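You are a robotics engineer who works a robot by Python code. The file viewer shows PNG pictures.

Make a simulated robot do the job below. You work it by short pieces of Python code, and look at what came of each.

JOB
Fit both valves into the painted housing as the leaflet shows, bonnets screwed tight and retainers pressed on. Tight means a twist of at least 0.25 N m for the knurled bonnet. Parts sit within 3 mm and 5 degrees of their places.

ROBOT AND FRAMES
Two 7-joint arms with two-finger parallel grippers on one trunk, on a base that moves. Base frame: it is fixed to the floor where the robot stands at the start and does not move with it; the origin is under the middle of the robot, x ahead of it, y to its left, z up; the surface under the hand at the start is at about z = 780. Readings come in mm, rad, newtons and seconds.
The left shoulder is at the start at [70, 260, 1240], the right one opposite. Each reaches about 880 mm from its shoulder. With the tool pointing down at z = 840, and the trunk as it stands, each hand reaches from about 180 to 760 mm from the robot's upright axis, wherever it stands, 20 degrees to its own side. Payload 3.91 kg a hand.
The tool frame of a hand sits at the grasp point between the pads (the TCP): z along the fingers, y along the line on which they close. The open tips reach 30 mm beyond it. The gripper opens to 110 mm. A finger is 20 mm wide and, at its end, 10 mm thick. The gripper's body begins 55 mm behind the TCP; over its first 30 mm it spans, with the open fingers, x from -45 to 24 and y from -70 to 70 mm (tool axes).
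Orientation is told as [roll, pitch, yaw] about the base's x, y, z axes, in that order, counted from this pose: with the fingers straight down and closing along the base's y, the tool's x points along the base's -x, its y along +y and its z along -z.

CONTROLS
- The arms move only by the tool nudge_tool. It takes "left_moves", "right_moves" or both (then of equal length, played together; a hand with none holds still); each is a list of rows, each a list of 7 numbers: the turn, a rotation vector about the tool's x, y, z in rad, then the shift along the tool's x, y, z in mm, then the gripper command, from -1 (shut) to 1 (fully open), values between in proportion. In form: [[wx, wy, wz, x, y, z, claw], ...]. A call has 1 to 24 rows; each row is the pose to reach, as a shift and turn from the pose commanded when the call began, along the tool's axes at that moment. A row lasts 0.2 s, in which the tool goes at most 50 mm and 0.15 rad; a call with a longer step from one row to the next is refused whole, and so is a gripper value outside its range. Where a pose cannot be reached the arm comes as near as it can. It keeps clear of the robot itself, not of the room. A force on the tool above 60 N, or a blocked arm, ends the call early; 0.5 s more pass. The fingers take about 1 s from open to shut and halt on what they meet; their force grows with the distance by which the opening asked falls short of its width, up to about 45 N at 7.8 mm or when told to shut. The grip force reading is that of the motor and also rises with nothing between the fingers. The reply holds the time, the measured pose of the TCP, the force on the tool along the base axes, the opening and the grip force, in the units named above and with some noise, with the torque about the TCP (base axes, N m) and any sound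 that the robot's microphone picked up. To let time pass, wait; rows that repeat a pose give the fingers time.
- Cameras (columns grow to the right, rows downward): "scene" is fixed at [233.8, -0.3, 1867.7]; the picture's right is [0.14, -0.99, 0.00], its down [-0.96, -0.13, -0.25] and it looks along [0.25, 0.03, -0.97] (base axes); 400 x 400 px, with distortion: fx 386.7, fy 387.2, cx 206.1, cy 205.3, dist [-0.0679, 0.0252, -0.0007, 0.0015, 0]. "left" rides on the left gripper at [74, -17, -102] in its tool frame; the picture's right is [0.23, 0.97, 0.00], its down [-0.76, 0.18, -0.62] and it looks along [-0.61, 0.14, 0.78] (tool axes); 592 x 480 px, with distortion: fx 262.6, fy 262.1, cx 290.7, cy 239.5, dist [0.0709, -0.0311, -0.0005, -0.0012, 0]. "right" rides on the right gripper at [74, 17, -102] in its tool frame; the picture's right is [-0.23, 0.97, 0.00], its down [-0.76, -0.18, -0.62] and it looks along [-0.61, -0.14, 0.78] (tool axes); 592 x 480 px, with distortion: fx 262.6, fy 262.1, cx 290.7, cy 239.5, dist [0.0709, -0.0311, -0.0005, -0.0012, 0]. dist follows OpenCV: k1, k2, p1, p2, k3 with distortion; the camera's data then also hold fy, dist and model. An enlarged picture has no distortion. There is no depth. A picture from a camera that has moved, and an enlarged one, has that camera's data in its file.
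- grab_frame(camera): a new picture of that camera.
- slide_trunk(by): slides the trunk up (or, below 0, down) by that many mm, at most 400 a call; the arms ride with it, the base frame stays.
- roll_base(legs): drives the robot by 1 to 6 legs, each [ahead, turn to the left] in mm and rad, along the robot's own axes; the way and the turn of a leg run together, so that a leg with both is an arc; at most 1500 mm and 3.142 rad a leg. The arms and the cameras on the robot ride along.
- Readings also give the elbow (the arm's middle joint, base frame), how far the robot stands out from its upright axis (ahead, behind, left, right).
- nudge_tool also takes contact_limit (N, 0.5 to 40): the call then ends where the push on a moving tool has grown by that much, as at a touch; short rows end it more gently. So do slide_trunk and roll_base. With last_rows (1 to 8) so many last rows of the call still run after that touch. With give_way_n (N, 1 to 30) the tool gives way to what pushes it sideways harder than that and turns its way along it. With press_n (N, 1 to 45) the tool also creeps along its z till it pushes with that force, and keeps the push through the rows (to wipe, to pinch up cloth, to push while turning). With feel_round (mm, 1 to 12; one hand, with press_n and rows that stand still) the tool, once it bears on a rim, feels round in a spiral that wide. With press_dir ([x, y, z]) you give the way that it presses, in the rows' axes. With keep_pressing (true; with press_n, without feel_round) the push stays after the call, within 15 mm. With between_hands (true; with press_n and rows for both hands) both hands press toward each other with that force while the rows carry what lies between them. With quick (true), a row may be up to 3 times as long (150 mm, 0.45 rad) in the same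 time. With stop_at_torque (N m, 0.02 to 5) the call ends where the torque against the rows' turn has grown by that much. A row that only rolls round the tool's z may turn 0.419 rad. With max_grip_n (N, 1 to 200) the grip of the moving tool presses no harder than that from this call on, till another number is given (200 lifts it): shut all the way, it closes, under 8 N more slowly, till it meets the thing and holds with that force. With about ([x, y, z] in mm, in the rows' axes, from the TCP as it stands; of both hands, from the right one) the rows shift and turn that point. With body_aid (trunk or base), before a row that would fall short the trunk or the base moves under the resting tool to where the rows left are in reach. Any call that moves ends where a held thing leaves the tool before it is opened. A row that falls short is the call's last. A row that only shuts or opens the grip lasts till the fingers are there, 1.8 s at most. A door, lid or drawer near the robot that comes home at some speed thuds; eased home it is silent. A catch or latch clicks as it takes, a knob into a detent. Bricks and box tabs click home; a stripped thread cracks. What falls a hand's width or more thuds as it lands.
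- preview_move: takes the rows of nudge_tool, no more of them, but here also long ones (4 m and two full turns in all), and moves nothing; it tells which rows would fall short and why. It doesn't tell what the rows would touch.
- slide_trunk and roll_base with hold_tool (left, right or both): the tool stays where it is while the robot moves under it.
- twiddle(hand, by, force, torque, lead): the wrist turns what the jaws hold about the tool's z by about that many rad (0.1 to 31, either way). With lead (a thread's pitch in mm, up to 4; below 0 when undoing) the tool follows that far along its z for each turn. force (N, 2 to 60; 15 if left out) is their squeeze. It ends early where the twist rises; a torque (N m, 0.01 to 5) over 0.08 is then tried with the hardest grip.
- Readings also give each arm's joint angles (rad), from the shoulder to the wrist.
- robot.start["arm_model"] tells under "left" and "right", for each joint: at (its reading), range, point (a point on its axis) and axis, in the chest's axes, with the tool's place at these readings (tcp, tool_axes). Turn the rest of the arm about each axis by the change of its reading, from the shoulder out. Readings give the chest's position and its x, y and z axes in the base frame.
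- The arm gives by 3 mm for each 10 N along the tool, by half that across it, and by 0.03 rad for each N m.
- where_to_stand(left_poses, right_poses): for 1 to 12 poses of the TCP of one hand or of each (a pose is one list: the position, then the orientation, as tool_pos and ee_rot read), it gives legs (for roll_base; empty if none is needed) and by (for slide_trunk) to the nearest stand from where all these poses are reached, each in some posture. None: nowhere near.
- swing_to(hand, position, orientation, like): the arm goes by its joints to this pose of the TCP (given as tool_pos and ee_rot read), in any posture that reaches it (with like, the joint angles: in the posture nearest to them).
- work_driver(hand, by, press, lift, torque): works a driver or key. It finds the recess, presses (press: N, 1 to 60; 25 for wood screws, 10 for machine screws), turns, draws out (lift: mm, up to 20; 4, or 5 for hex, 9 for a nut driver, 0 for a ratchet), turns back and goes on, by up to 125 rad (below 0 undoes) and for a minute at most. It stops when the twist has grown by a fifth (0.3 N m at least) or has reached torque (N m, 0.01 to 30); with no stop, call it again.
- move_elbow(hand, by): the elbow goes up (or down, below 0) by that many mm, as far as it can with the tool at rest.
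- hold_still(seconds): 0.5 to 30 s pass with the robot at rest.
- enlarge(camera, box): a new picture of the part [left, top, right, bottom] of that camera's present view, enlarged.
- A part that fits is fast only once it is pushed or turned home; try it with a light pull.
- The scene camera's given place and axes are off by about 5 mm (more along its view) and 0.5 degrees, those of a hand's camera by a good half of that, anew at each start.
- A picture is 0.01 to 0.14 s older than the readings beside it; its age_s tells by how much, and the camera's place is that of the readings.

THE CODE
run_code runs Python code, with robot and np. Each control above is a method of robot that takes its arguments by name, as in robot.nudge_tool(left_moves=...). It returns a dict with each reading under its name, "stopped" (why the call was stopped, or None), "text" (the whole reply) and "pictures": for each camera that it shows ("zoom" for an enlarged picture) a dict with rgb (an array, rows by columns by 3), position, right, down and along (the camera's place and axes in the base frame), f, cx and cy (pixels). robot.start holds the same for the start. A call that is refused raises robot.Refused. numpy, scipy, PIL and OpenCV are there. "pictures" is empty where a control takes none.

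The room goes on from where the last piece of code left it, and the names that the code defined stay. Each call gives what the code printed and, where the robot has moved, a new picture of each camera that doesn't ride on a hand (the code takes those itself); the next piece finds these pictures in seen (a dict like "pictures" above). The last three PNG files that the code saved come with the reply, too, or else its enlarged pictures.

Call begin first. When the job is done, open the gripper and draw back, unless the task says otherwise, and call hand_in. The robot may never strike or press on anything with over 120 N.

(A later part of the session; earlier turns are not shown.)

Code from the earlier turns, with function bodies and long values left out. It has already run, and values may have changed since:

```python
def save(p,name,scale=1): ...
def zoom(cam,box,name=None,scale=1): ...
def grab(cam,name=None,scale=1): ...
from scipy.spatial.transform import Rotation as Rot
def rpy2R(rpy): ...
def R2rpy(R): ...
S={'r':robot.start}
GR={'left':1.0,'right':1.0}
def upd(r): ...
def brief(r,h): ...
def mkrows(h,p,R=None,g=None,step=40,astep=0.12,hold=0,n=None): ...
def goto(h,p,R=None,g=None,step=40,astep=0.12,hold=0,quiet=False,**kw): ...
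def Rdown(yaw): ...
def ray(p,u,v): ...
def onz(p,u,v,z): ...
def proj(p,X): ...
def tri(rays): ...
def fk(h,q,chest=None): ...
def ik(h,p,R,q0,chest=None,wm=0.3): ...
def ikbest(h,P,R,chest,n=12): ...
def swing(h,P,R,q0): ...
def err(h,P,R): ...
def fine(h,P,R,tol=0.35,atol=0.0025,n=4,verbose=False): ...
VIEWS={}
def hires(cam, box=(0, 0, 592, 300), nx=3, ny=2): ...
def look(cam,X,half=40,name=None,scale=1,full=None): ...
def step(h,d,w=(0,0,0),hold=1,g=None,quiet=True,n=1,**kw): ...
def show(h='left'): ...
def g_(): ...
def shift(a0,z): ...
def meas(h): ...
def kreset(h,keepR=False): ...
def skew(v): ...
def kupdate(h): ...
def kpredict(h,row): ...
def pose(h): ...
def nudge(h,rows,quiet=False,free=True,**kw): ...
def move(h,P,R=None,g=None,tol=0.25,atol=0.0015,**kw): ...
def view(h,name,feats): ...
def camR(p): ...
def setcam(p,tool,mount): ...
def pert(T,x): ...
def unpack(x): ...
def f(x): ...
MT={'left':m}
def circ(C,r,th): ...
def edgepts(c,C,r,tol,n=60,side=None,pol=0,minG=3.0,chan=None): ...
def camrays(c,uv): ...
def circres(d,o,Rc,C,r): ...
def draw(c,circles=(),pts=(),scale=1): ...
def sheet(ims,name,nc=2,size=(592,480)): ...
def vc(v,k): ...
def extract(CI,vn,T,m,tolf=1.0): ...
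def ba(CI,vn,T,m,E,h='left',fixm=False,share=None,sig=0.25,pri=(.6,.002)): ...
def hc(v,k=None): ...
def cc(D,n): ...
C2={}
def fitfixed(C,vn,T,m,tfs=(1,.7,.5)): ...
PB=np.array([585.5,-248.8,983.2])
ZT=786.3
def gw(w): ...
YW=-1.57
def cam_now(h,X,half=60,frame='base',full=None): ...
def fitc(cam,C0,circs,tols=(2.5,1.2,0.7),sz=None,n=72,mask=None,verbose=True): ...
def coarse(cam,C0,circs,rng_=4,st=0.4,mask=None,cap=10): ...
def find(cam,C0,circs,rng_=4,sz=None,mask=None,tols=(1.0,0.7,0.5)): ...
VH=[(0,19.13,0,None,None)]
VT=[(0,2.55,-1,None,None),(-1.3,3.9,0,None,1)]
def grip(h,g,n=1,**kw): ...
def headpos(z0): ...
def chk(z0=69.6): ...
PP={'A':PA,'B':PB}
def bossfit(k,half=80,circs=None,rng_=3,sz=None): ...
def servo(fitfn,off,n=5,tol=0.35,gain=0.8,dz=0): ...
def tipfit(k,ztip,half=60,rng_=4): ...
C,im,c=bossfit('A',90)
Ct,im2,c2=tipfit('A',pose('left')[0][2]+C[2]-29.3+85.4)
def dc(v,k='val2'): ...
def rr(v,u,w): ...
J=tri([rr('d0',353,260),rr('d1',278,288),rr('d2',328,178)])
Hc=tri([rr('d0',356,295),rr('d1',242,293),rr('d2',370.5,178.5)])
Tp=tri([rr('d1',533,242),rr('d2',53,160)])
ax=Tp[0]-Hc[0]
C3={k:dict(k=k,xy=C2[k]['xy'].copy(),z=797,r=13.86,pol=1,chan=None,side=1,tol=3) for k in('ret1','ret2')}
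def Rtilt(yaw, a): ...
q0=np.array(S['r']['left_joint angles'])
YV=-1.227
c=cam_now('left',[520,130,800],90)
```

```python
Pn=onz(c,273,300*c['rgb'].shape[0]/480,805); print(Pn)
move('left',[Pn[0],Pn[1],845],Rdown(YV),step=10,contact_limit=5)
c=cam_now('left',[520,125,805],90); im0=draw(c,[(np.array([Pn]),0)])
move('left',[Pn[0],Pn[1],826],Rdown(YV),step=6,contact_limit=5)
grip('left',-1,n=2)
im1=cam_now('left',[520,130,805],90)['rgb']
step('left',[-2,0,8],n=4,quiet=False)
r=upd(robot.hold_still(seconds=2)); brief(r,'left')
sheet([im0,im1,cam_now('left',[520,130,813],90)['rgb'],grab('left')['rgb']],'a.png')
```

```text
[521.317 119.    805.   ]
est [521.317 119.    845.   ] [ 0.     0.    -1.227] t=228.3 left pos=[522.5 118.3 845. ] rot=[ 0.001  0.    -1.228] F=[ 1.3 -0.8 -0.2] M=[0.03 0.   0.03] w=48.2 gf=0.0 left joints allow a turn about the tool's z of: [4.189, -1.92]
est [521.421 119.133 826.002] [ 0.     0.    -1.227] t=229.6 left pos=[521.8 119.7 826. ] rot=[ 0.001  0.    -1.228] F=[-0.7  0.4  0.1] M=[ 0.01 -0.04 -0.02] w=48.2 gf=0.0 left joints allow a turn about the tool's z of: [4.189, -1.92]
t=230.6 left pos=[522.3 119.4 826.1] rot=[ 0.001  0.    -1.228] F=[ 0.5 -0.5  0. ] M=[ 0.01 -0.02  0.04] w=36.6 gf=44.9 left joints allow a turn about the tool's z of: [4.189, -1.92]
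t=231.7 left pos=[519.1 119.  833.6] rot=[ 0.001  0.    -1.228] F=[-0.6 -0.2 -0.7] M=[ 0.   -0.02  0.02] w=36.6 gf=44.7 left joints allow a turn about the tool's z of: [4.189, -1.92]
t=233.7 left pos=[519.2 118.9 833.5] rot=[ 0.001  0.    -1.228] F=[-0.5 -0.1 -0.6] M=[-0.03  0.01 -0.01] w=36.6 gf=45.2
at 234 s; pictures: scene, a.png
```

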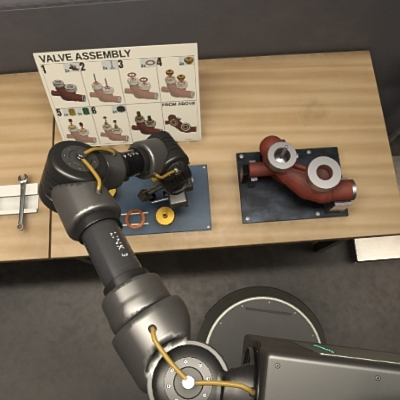

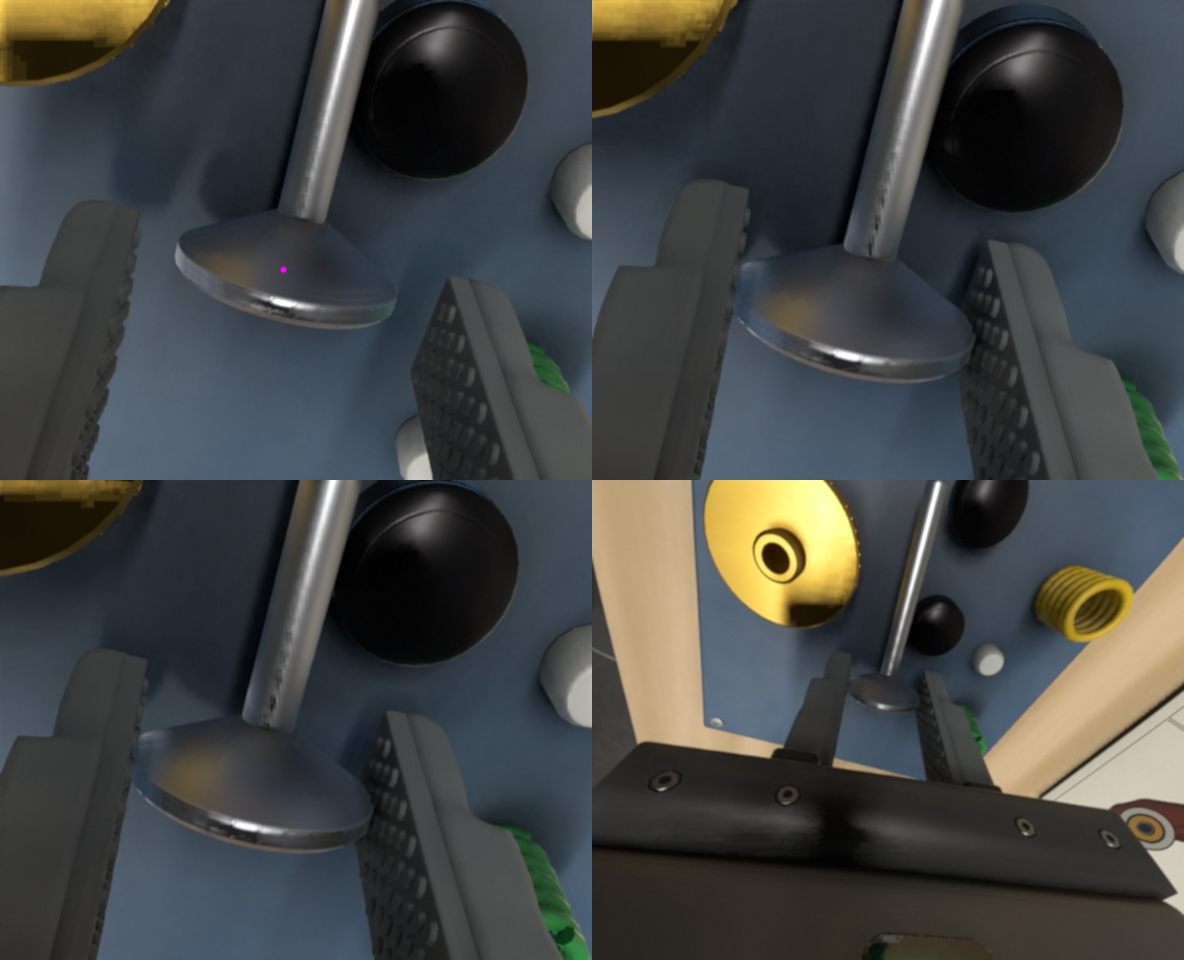

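```python
move('left',[519,118,866],Rdown(YV),step=8); assert not S['r']['stopped']
move('left',[482,68,866],Rdown(YV),step=10); assert not S['r']['stopped']
YS=-3.1
move('left',[482,68,866],Rdown(YS),astep=0.09); assert not S['r']['stopped']
im0=grab('left')['rgb']
move('left',[482,68,832],Rdown(YS),step=8,contact_limit=4)
r=step('left',[0,0,-9],n=12,hold=0,quiet=False,contact_limit=3)
im1=grab('left')['rgb']
sheet([im0,im1],'a.png')
```

```text
est [519. 118. 866.] [ 0.     0.    -1.227] t=235.6 left pos=[520.8 116.9 866.3] rot=[ 0.001  0.    -1.228] F=[-0.7  0.3 -1.2] M=[-0.04 -0.01 -0.01] w=36.6 gf=44.6 left joints allow a turn about the tool's z of: [4.363, -1.92]
est [482.  68. 866.] [ 0.     0.    -1.227] t=237.9 left pos=[483.4  70.  866.7] rot=[ 0.001  0.    -1.228] F=[-0.5  0.1 -0.7] M=[ 0.04  0.   -0.02] w=36.6 gf=45.3 left joints allow a turn about the tool's z of: [4.363, -1.571]
est [481.96   68.073 865.909] [ 0.   0.  -3.1] t=242.5 left pos=[481.8  68.4 865.5] rot=[ 0.004  0.    -3.101] F=[ 0.4 -0.3 -1. ] M=[0.01 0.02 0.02] w=36.6 gf=44.6 left joints allow a turn about the tool's z of: [2.618, -3.491]
est [482.091  67.84  831.882] [ 0.   0.  -3.1] t=244.2 left pos=[482.5  67.2 831.3] rot=[ 0.004  0.    -3.099] F=[ 0.2 -0.1 -0.6] M=[ 0.    0.04 -0.01] w=36.6 gf=45.1 left joints allow a turn about the tool's z of: [2.618, -3.665]
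t=247.2 left pos=[481.7  67.4 826.2] rot=[ 0.004  0.    -3.099] F=[-0.2 -1.2  1.1] M=[ 0.   -0.01  0.  ] w=36.6 gf=44.8 STOP: stopped in row 12 (left hand): the force on the tool changed by as much as was asked; the commanded pose now lies on the row's line, as far along as the tool got left joints allow a turn about the tool's z of: [2.618, -3.665] | stopped in row 12 (left hand): the force on the tool changed by as much as was asked; the commanded pose now lies on the row's line, as far along as the tool got
at 247 s; pictures: scene, a.png
```

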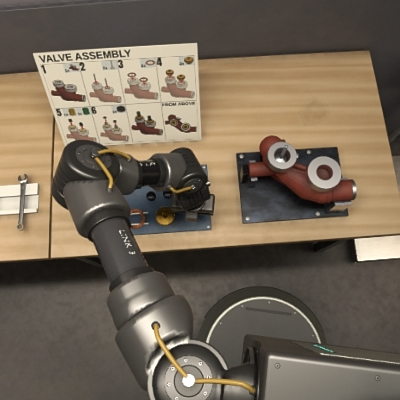

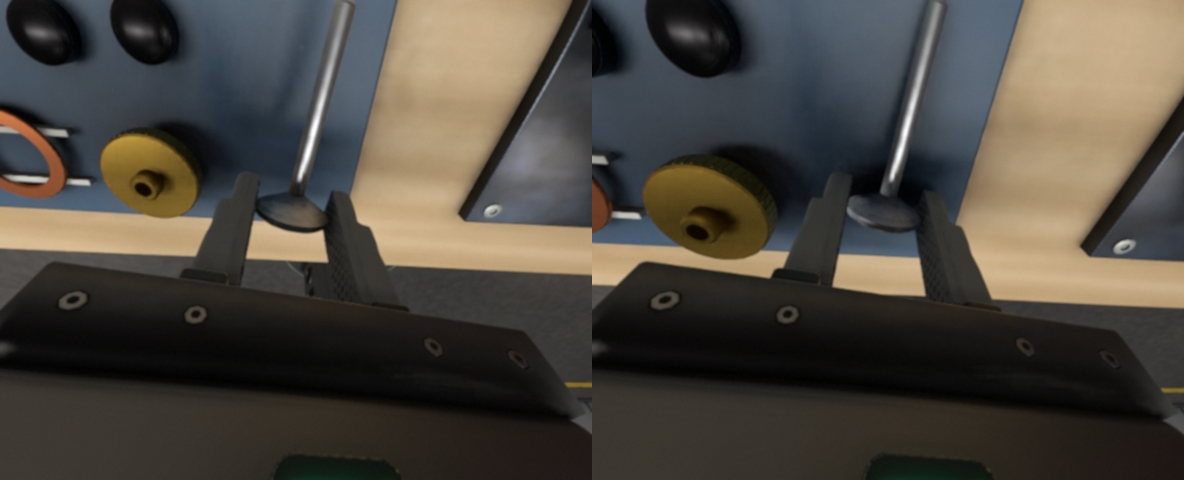

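```python
grip('left',gw(44),n=2)
r=upd(robot.hold_still(seconds=2)); im0=grab('left')['rgb']
grip('left',gw(56),n=1); r=upd(robot.hold_still(seconds=2)); im1=grab('left')['rgb']
step('left',[0,0,50],n=5)
move('left',[505,68,890],Rdown(YS))
ca=cam_now('left',[520,70,798],110); r=upd(robot.hold_still(seconds=3)); cb=cam_now('left',[520,70,798],110)
sheet([im0,im1,ca['rgb'],cb['rgb']],'a.png')
print(cb['rgb'].shape)
```

```text
t=247.9 left pos=[481.8  67.4 826. ] rot=[ 0.004  0.    -3.099] F=[0.  0.5 0.1] M=[0.01 0.   0.01] w=43.6 gf=0.2 left joints allow a turn about the tool's z of: [2.618, -3.665]
t=250.5 left pos=[481.9  67.5 825.9] rot=[ 0.004  0.    -3.099] F=[-1.   0.   0.3] M=[-0.01  0.02  0.  ] w=55.7 gf=0.1 left joints allow a turn about the tool's z of: [2.618, -3.665]
est [505.  68. 890.] [ 0.   0.  -3.1] t=255.4 left pos=[505.3  67.7 889.4] rot=[-0.006 -0.001 -3.097] F=[-0.2  0.4  0.7] M=[0.   0.01 0.02] w=55.7 gf=0.1 left joints allow a turn about the tool's z of: [2.618, -3.491]
(483, 592, 3)
at 258 s; pictures: scene, a.png
```

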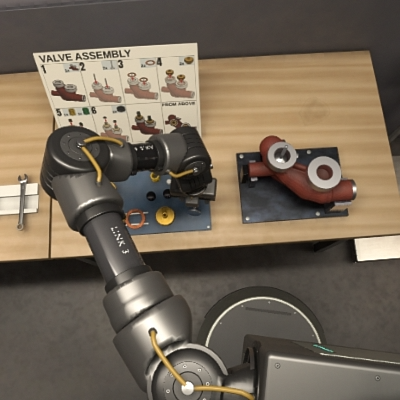

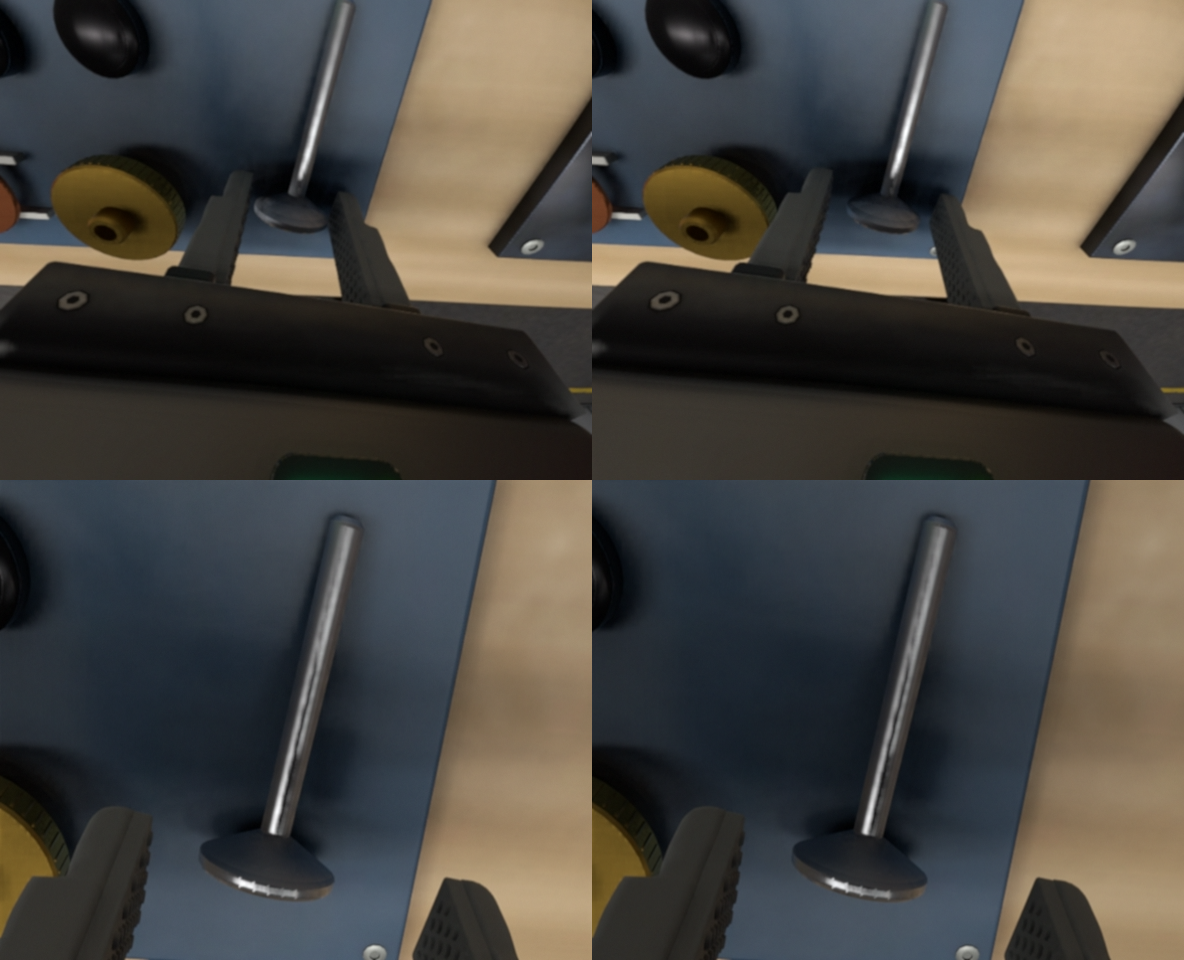

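```python
k_=483/480
H2=onz(cb,266.5,388.5*k_,805.1); T2=onz(cb,346,37*k_,790.3); ax=(T2-H2); print(H2,T2,np.linalg.norm(ax)); ax/=np.linalg.norm(ax); print(ax,np.degrees(np.arcsin(ax[2])))
YP=np.arctan2(-ax[1],-ax[0]); YP=YP-2*np.pi if YP>0 else YP; print(YP)
G=H2+ax*38; Rp=Rtilt(YP,np.radians(-35)); TP=G-Rp[:,2]*((819-G[2])/np.cos(np.radians(35))); print(G,TP)
move('left',TP-Rp[:,2]*45+[0,0,20],Rp,g=gw(30))
move('left',TP-Rp[:,2]*28,Rp,step=10)
print(S['r']['left_joint angles'],S['r']['left_elbow'])
c=cam_now('left',G,110)
sheet([draw(c,[(np.array([H2,G,T2]),0)]),grab('left')['rgb']],'a.png')
```

```text
[480.022  67.732 805.1  ] [562.646  70.779 790.3  ] 83.99449711636872
[ 0.984  0.036 -0.176] -10.14861578696597
-3.104733017822499
[517.402  69.111 798.404] [531.813  69.642 819.   ]
est [557.607  70.593 875.862] [ 0.    -0.611 -3.105] t=260.7 left pos=[557.2  70.8 877. ] rot=[-0.007 -0.61  -3.101] F=[ 0.6 -0.1 -0.1] M=[-0.03  0.03  0.  ] w=29.5 gf=0.0 left joints allow a turn about the tool's z of: [1.92, -4.189]
est [547.862  70.234 841.936] [ 0.    -0.611 -3.105] t=262.7 left pos=[548.7  70.7 842.3] rot=[-0.008 -0.607 -3.1  ] F=[-0.1  1.2 -0.8] M=[ 0.01  0.01 -0.03] w=29.5 gf=0.1 left joints allow a turn about the tool's z of: [1.92, -4.189]
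[1.299, 0.166, -2.546, 0.67, -1.204, 0.927, -1.023] [482.2, 54.9, 1205.0]
at 263 s; pictures: scene, a.png
```

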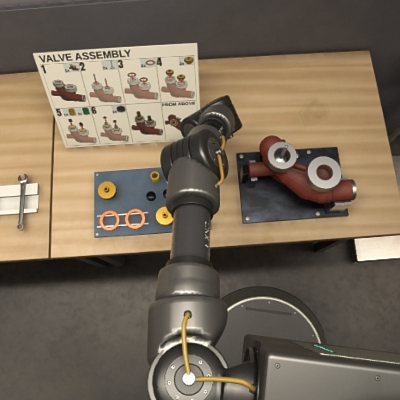

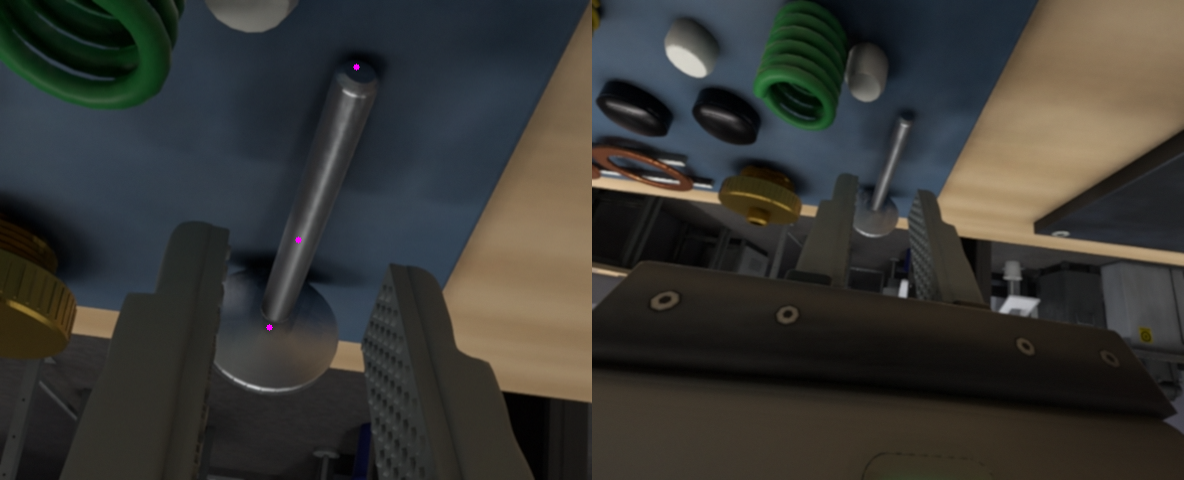

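```python
cbn=cam_now('left',[458.7,148.5,803],55)
im0=draw(cbn,[([458.7,148.5,786.3],19.5),([458.7,148.5,801],26),([458.7,148.5,813.6],26)])
cr=cam_now('left',[529.3,154,793],50); im1=draw(cr,[([529.3,154,786.3],13.86),([529.3,154,797],13.86)])
move('left',TP+[0,-0.3,0],Rp,step=5,contact_limit=4)
grip('left',-1,n=2)
step('left',[0,0,10],n=4,quiet=False)
r=upd(robot.hold_still(seconds=2)); brief(r,'left')
c=cam_now('left',G+[0,0,10],110)
sheet([im0,im1,draw(c,[(np.array([H2,G,T2])+[0,0,10],0)]),grab('left')['rgb']],'a.png')
```

```text
est [531.738  69.494 818.922] [-0.001 -0.611 -3.104] t=264.2 left pos=[531.4  70.  818.6] rot=[-0.005 -0.609 -3.099] F=[1.1 0.4 0.3] M=[-0.01  0.   -0.01] w=29.5 gf=0.0 left joints allow a turn about the tool's z of: [2.094, -4.363]
t=265.2 left pos=[531.7  70.2 818.6] rot=[ 0.005 -0.61  -3.105] F=[ 0.2 -0.3 -0.3] M=[0.04 0.02 0.02] w=7.0 gf=45.0 left joints allow a turn about the tool's z of: [2.094, -4.363]
t=266.3 left pos=[532.7  71.  828.5] rot=[ 0.004 -0.607 -3.106] F=[ 0.   0.3 -1.6] M=[ 0.01 -0.01  0.02] w=7.0 gf=45.2 left joints allow a turn about the tool's z of: [2.094, -4.189]
t=268.3 left pos=[532.7  70.9 828.4] rot=[ 0.004 -0.607 -3.106] F=[-1.   0.3 -0.9] M=[ 0.03 -0.02  0.01] w=7.0 gf=44.9
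at 268 s; pictures: scene, a.png
```

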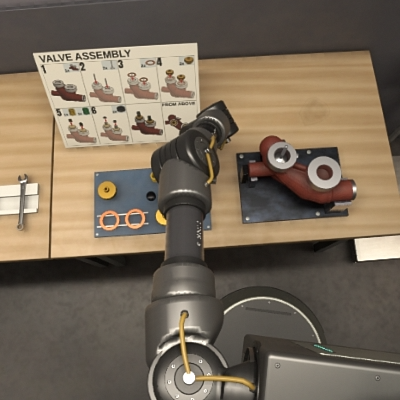

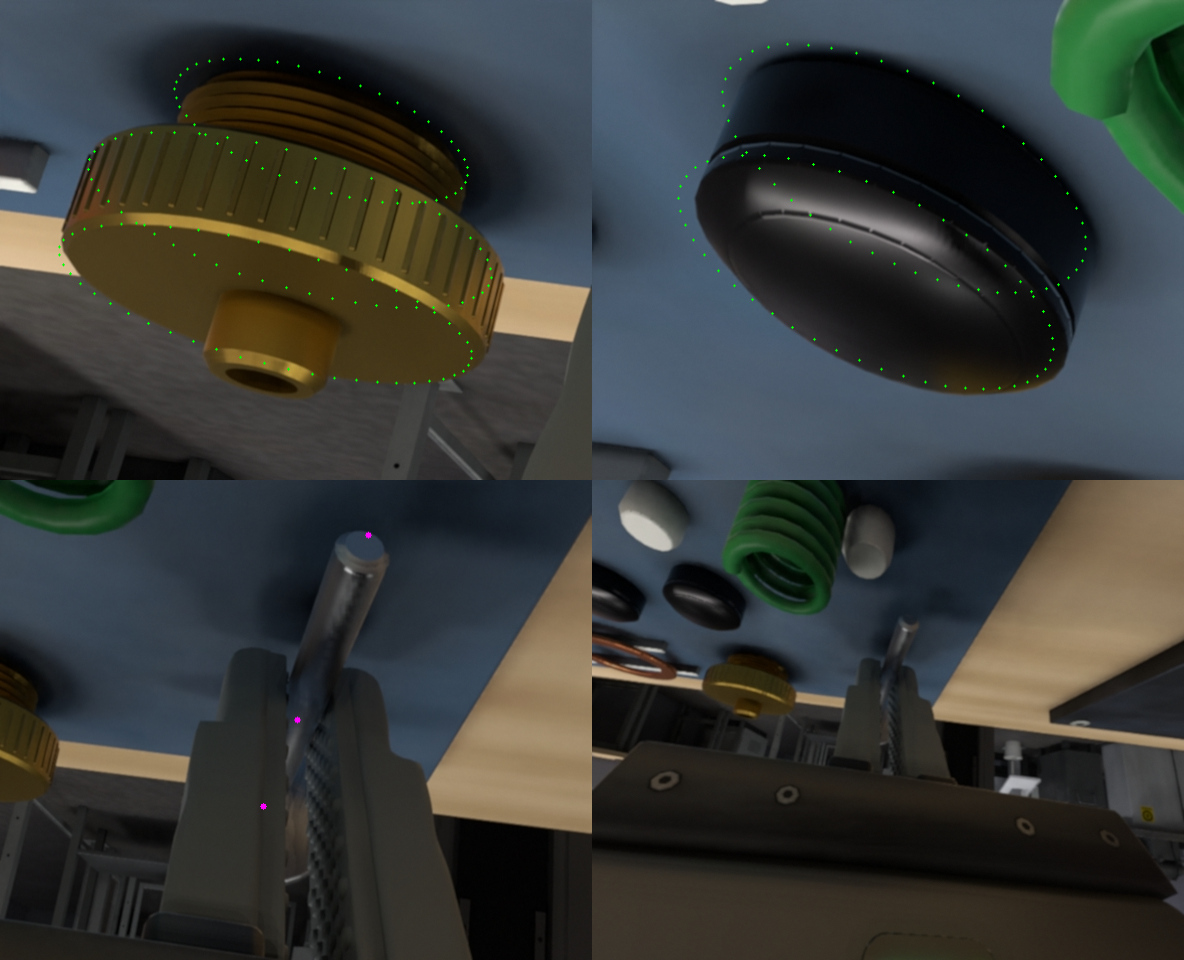

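```python
Gt=Rp.T@(G-TP); axt=Rp.T@ax; print(Gt,axt)
Gw=np.array([525,72,846.])
move('left',Gw-Rp@Gt,Rp,step=10)
def rows_for(h,poses,g=None):
    p0,Rc=pose(h); return [list(Rot.from_matrix(Rc.T@R).as_rotvec())+list(Rc.T@(P-p0))+[GR[h] if g is None else g] for P,R in poses]
def arc(a0,a1,n):
    return [(Gw-Rtilt(YP,a)@Gt,Rtilt(YP,a)) for a in np.radians(np.linspace(a0,a1,n+1)[1:])]
rows=rows_for('left',arc(-35,65.15,22))
print(robot.preview_move(left_moves=[[float(x) for x in r] for r in rows])['text'])
print(Rtilt(YP,np.radians(65.15))@axt)
```

```text
[ 0.    -0.    25.143] [ 0.907 -0.    -0.42 ]
est [539.572  72.553 866.592] [ 0.001 -0.611 -3.105] t=269.5 left pos=[540.4  72.6 866.6] rot=[ 0.006 -0.614 -3.106] F=[-0.4 -1.3 -1.2] M=[ 0.02 -0.03 -0.01] w=7.0 gf=44.9 left joints allow a turn about the tool's z of: [2.094, -4.189]
every row is in reach
[-0. -0.  1.]
at 270 s; pictures: scene
```

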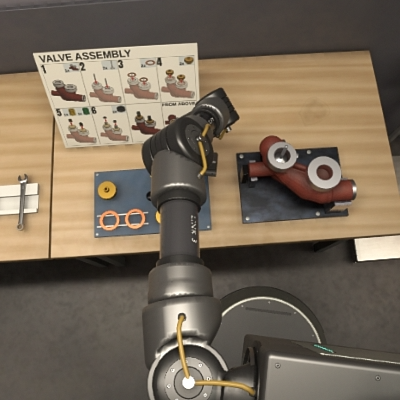

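```python
r=nudge('left',rows_for('left',arc(-35,20,16))); print(r['left_joint angles'],r['left_elbow'])
assert not r['stopped']
r=nudge('left',rows_for('left',arc(20,50,12))); print(r['left_joint angles'],r['left_elbow'], fk('left',r['left_joint angles'])[2].round())
grab('left','a.png',1.5);
```

```text
t=273.1 left pos=[515.6  73.2 868.4] rot=[-0.002  0.351 -3.104] F=[-0.4  0.6 -0.5] M=[0.02 0.   0.03] w=7.0 gf=44.6 left joints allow a turn about the tool's z of: [2.443, -3.84]
[1.353, 0.834, -2.126, 1.953, -0.721, -0.688, -0.614] [392.6, 269.6, 1259.2]
t=276.0 left pos=[504.7  70.7 861.8] rot=[-0.003  0.872 -3.112] F=[ 0.7  0.1 -0.9] M=[0.01 0.03 0.01] w=7.0 gf=45.2 left joints allow a turn about the tool's z of: [1.047, -5.236]
[0.85, 0.915, -2.135, 1.991, 0.916, -0.993, -1.998] [305.5, 288.6, 1154.0] [[ 128.  -64. 1333.]
 [ 129.    8. 1333.]
 [ 181.   98. 1287.]
 [ 307.  292. 1154.]
 [ 310.  124.  992.]
 [ 362.   66.  985.]
 [ 404.   67.  949.]]
at 276 s; pictures: scene, a.png
```

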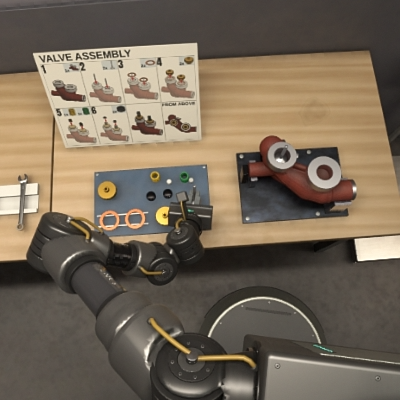

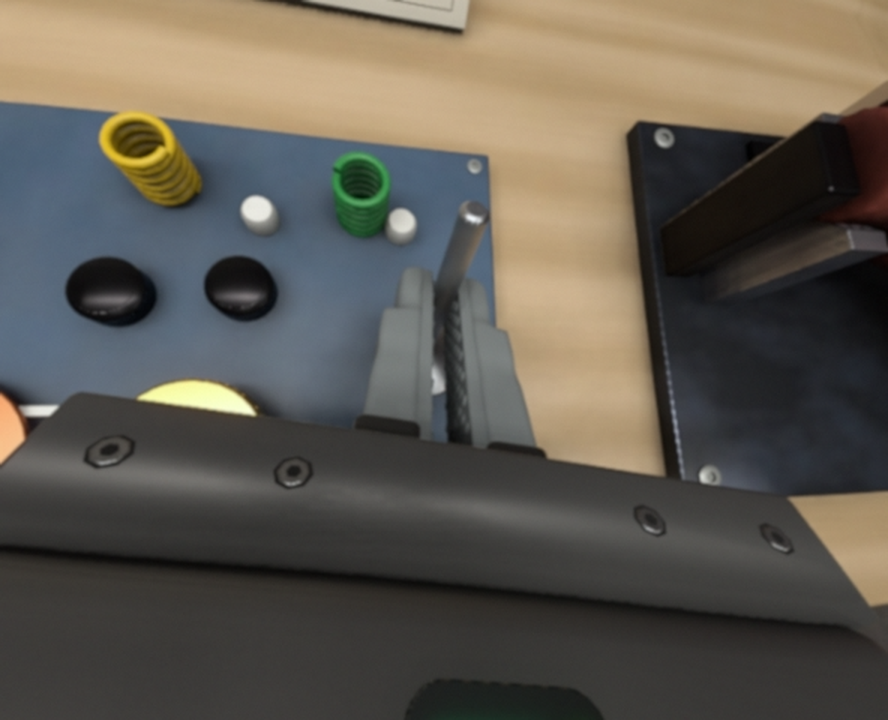

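```python
r=nudge('left',rows_for('left',arc(50,64.5,6))); print(r['left_joint angles'], fk('left',r['left_joint angles'])[2][3:].round())
Re=pose('left')[1]
r=step('left',[0,0,-26],n=20,hold=0,quiet=False,contact_limit=3)
print('grip point height over tray',(pose('left')[0]+Re@Gt)[2]-ZT)
z=zoom('scene',[150,170,230,250]); 
sheet([grab('left')['rgb'],z['rgb']],'a.png')
```

```text
t=277.6 left pos=[501.9  72.8 858. ] rot=[-0.006  1.126 -3.113] F=[ 0.4 -0.1 -0.1] M=[-0.01  0.01 -0.01] w=7.0 gf=45.3 left joints allow a turn about the tool's z of: [0.698, -5.585]
[0.576, 0.833, -1.983, 1.85, 1.34, -0.735, -2.354] [[ 268.  269. 1095.]
 [ 264.  101.  932.]
 [ 333.   66.  940.]
 [ 382.   68.  916.]]
t=281.2 left pos=[502.5  71.6 839.6] rot=[-0.006  1.126 -3.113] F=[ 0.5 -0.1  1. ] M=[-0.07 -0.04  0.  ] w=7.0 gf=44.8 STOP: stopped in row 16 (left hand): the force on the tool changed by as much as was asked; the commanded pose now lies on the row's line, as far along as the tool got left joints allow a turn about the tool's z of: [0.698, -5.585] | stopped in row 16 (left hand): the force on the tool changed by as much as was asked; the commanded pose now lies on the row's line, as far along as the tool got
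grip point height over tray 42.47600547535433
at 281 s; pictures: scene, a.png
```

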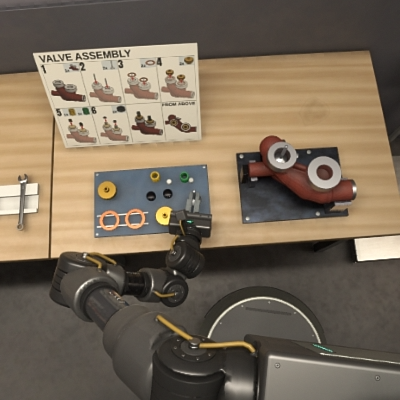

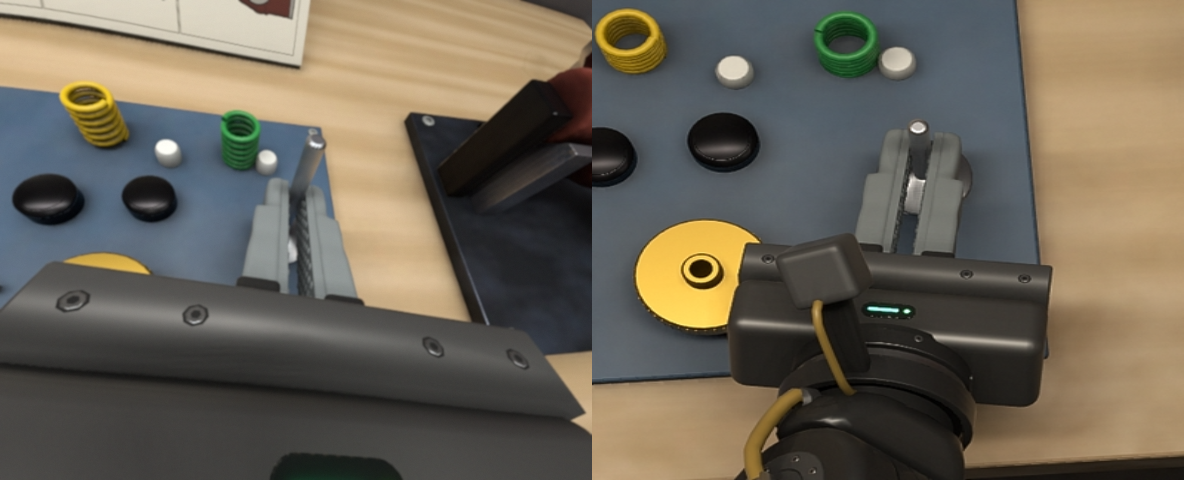

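```python
grip('left',gw(16),n=2); r=upd(robot.hold_still(seconds=1)); im0=grab('left')['rgb']
grip('left',gw(40),n=1)
step('left',-Re[:,2]*30+[0,0,10],n=4,quiet=False)
step('left',[0,0,80],n=4,quiet=False)
im1=grab('left')['rgb']
Pn=pose('left')[0]
rows=rows_for('left',[(Pn+(np.array([520,72,960])-Pn)*t,Rtilt(YP,np.radians(64.5*(1-t)))) for t in np.linspace(0,1,15)[1:]])
print(robot.preview_move(left_moves=[[float(x) for x in r] for r in rows])['text'])
r=nudge('left',rows); print(r['left_joint angles'],r['left_elbow'])
sheet([im0,im1,grab('left')['rgb']],'a.png')
```

```text
t=282.0 left pos=[501.4  70.1 840. ] rot=[-0.006  1.126 -3.113] F=[ 0.2 -0.3  0.8] M=[0.04 0.01 0.06] w=16.1 gf=0.1 left joints allow a turn about the tool's z of: [0.698, -5.585]
t=283.8 left pos=[501.6  70.3 840. ] rot=[-0.006  1.126 -3.113] F=[-0.5  0.4 -0.1] M=[ 0.02 -0.04  0.  ] w=40.0 gf=0.1 left joints allow a turn about the tool's z of: [0.698, -5.585]
t=285.0 left pos=[473.7  70.6 863.7] rot=[-0.006  1.126 -3.114] F=[ 0.  -0.3  0.7] M=[-0.01  0.02 -0.01] w=40.0 gf=0.1 left joints allow a turn about the tool's z of: [0.524, -5.585]
t=286.5 left pos=[477.2  68.  942.6] rot=[-0.008  1.126 -3.114] F=[-0.1  0.7 -0.6] M=[ 0.01 -0.02 -0.01] w=40.0 gf=0.0 left joints allow a turn about the tool's z of: [0.175, -5.76]
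every row is in reach
t=289.9 left pos=[519.4  72.4 958.6] rot=[ 0.004 -0.002 -3.102] F=[ 0.6  0.5 -0.7] M=[0.   0.01 0.  ] w=40.0 gf=0.0 left joints allow a turn about the tool's z of: [2.618, -3.491]
[1.491, 0.819, -1.848, 1.904, -1.265, -0.157, -0.464] [404.4, 265.0, 1298.8]
at 290 s; pictures: scene, a.png
```

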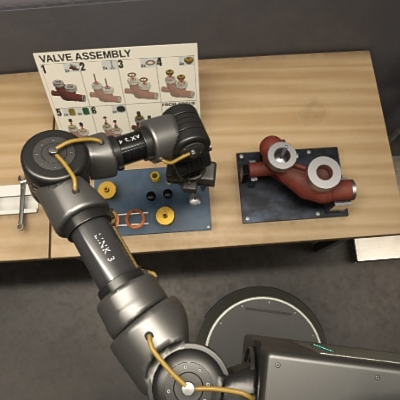

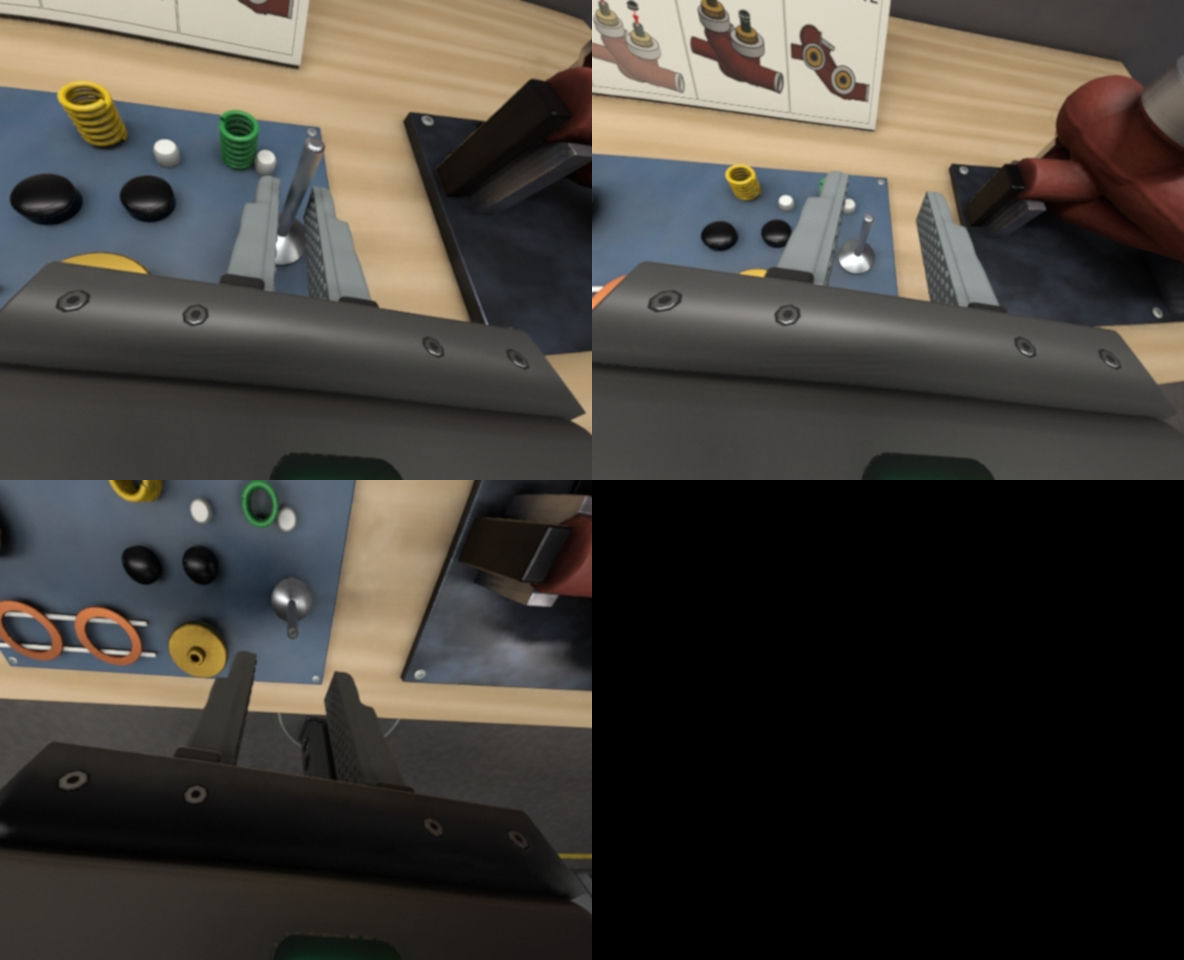

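```python
c=cam_now('left',[524,71,830],70)
V2=onz(setcam(grab('left'),pose('left'),MT['left']),292,120,790.4)[:2]; print(V2)
move('left',[*V2,915],Rdown(YW),g=gw(36))
c=cam_now('left',[*V2,830],70)
Ct,im=find(c,[*V2,871.7],VT,sz=0.05); Ch,im2=find(c,[*V2,790.4],VH,sz=0.1)
assert np.linalg.norm(Ct[:2]-Ch[:2])<2
P=(Ct[:2]+Ch[:2])/2
move('left',[*P,860],Rdown(YW),step=15,contact_limit=6)
grip('left',-1,n=2)
step('left',[0,0,8],n=2,quiet=False); Hd,im3=headpos(69.6)
sheet([im,im2,im3],'a.png')
```

```text
[523.4    72.328]
est [523.4    72.328 915.   ] [ 0.    0.   -1.57] t=293.4 left pos=[523.3  73.3 915. ] rot=[ 0.    0.   -1.57] F=[-0.3 -0.7 -0.2] M=[ 0.02 -0.02 -0.02] w=35.8 gf=0.0 left joints allow a turn about the tool's z of: [4.014, -2.094]
   fit [522.329  71.463 871.7  ] inliers 20 of 37
   fit [522.626  71.383 790.384] inliers 51 of 62
est [522.477  71.423 860.   ] [ 0.    0.   -1.57] t=296.6 left pos=[523.7  72.4 859.4] rot=[ 0.    0.   -1.57] F=[ 1.3 -0.1 -0.3] M=[ 0.01 -0.02  0.03] w=35.8 gf=0.2 left joints allow a turn about the tool's z of: [4.014, -2.269]
t=297.6 left pos=[523.9  72.4 859.3] rot=[ 0.    0.   -1.57] F=[0.4 0.9 0.3] M=[-0.02 -0.04  0.02] w=7.3 gf=45.7 left joints allow a turn about the tool's z of: [4.014, -2.269]
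t=298.5 left pos=[523.6  72.6 869.6] rot=[ 0.    0.   -1.57] F=[ 0.1 -0.1 -1.2] M=[ 0.   -0.01  0.  ] w=7.3 gf=45.0 left joints allow a turn about the tool's z of: [4.014, -2.094]
   fit [-0.863  0.297 69.611] inliers 31 of 48
at 299 s; pictures: scene, a.png
```

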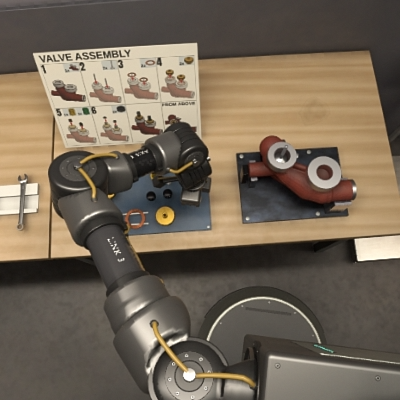

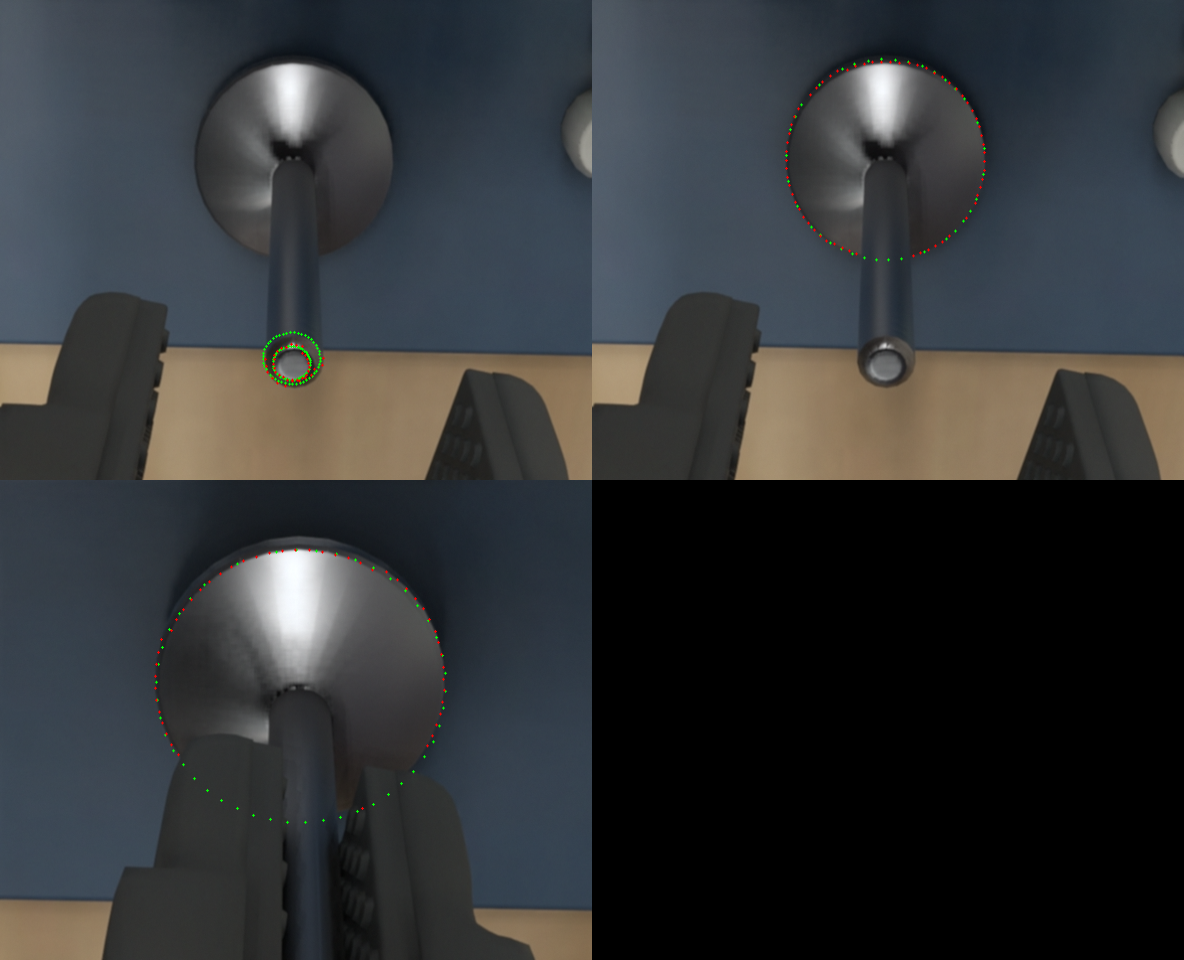

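```python
def mv(P,R=None,st=12,**kw):
    r=move('left',P,Rdown(YW) if R is None else R,step=st,**kw); assert not r['stopped'],'stopped'; return r
mv([535,50,900]); mv([545,10,1000],st=10); mv([545,0,1072],st=10); Hd,im=chk()
mv([550,-195,1072],st=15); mv([PB[0],PB[1],1066]); mv([PB[0],PB[1],PB[2]+73.7+3.5],st=6); Hd,im=chk()
C,im2=servo(lambda:bossfit('B',90),np.array([0.05,-0.25]),n=4,gain=0.6)
sheet([im,im2],'a.png')
```

```text
est [535.  50. 900.] [ 0.    0.   -1.57] t=300.2 left pos=[535.3  50.3 899.8] rot=[ 0.    0.   -1.57] F=[-0.5 -0.1 -0.1] M=[-0.02  0.02  0.  ] w=7.3 gf=44.8 left joints allow a turn about the tool's z of: [4.189, -2.094]
est [545.219  10.021 999.998] [-0.   -0.   -1.57] t=302.9 left pos=[ 546.1   10.1 1000. ] rot=[ 0.    0.   -1.57] F=[-0.9 -0.6 -0.3] M=[ 0.01  0.02 -0.01] w=7.3 gf=45.1 left joints allow a turn about the tool's z of: [4.363, -1.745]
est [ 545.   -0. 1072.] [ 0.    0.   -1.57] t=305.6 left pos=[ 545.9    0.1 1070.7] rot=[ 0.    0.   -1.57] F=[-0.7 -1.   0.2] M=[ 0.02 -0.02  0.02] w=7.3 gf=44.7 left joints allow a turn about the tool's z of: [4.363, -1.571]
   fit [-0.267  0.042 69.618] inliers 45 of 53
est [ 550. -195. 1072.] [ 0.    0.   -1.57] t=309.5 left pos=[ 550.5 -193.4 1072. ] rot=[ 0.    0.   -1.57] F=[ 1.5  0.2 -0.3] M=[ 0.03 -0.01 -0.02] w=7.3 gf=44.9 left joints allow a turn about the tool's z of: [4.887, -1.396]
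est [ 585.5 -248.8 1066. ] [ 0.    0.   -1.57] t=312.5 left pos=[ 586.5 -249.  1066.5] rot=[ 0.    0.   -1.57] F=[-0.1  1.  -0.8] M=[-0.02  0.01  0.02] w=7.3 gf=45.2 left joints allow a turn about the tool's z of: [4.887, -1.571]
est [ 585.5 -248.8 1052.5] [ 0.    0.   -1.57] t=313.9 left pos=[ 586.2 -247.7 1052.3] rot=[ 0.    0.   -1.57] F=[-0.6  0.4 -1.5] M=[ 0.   -0.02 -0.02] w=7.3 gf=45.2 left joints allow a turn about the tool's z of: [4.712, -1.571]
   fit [ 0.639 -0.152 69.595] inliers 37 of 49
   fit [ -1.243  -1.958 -77.933] inliers 75 of 97
   servo err [-1.293 -1.708] z -77.93
   fit [ -0.127  -1.243 -77.994] inliers 81 of 107
   servo err [-0.177 -0.993] z -77.99
   fit [  0.071   0.291 -78.759] inliers 76 of 107
   servo err [0.021 0.541] z -78.76
   fit [ -0.036   0.428 -78.25 ] inliers 80 of 107
   servo err [-0.086  0.678] z -78.25
at 316 s; pictures: scene, a.png
```

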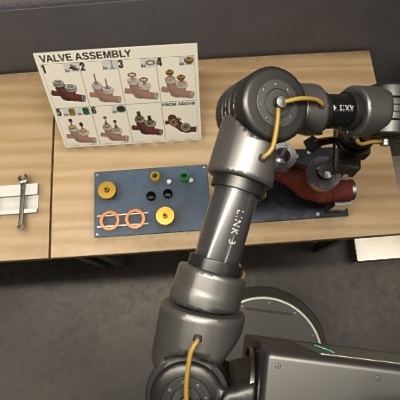

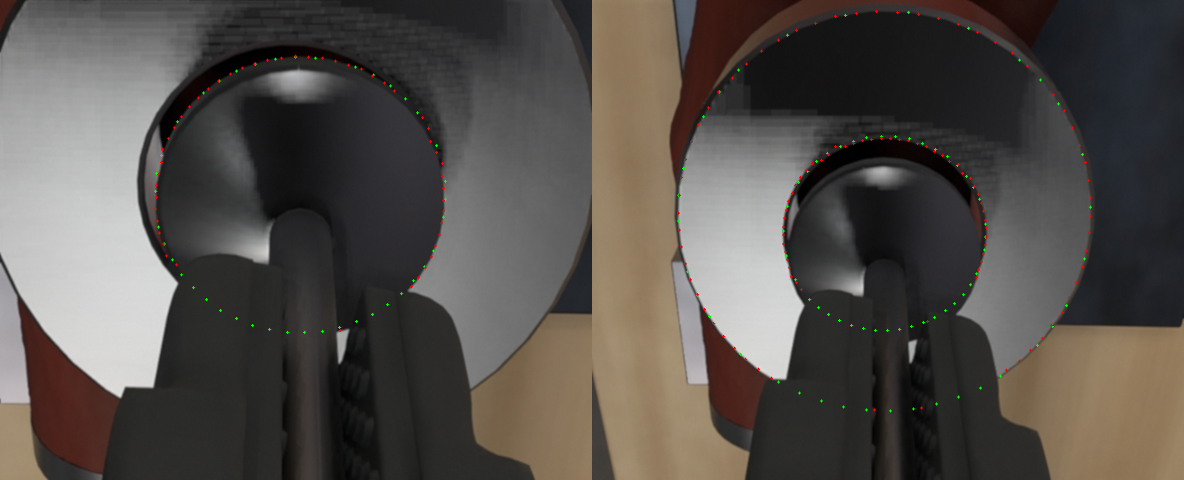

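```python
r=step('left',[0,0.3,-12],n=12,hold=0,quiet=False,contact_limit=4)
C,im,c=bossfit('B',90); print('depth',73.7+C[2])
if not r['stopped']:
    r=step('left',[0.6*C[0],0.6*(C[1]+0.25),-27],n=22,hold=0,quiet=False,contact_limit=5)
C,im2,c=bossfit('B',100); print('depth',73.7+C[2])
sheet([im,im2],'a.png')
```

```text
t=318.5 left pos=[ 584.  -250.  1042.9] rot=[ 0.004  0.001 -1.571] F=[1.7 1.7 0.2] M=[ 0.1  -0.11  0.01] w=7.3 gf=45.0 left joints allow a turn about the tool's z of: [4.712, -1.571]
   fit [  0.584   0.388 -66.731] inliers 94 of 105
depth 6.968766492508209
t=323.3 left pos=[ 585.1 -249.6 1019.8] rot=[ 0.001 -0.001 -1.571] F=[-0.1 -0.3  0.2] M=[0.01 0.02 0.  ] w=7.3 gf=44.4 STOP: stopped in row 21 (left hand): the force on the tool changed by as much as was asked; the commanded pose now lies on the row's line, as far along as the tool got left joints allow a turn about the tool's z of: [4.712, -1.571] | stopped in row 21 (left hand): the force on the tool changed by as much as was asked; the commanded pose now lies on the row's line, as far along as the tool got
   fit [ -0.102  -0.456 -45.209] inliers 75 of 103
depth 28.490944767843196
at 323 s; pictures: scene, a.png
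```

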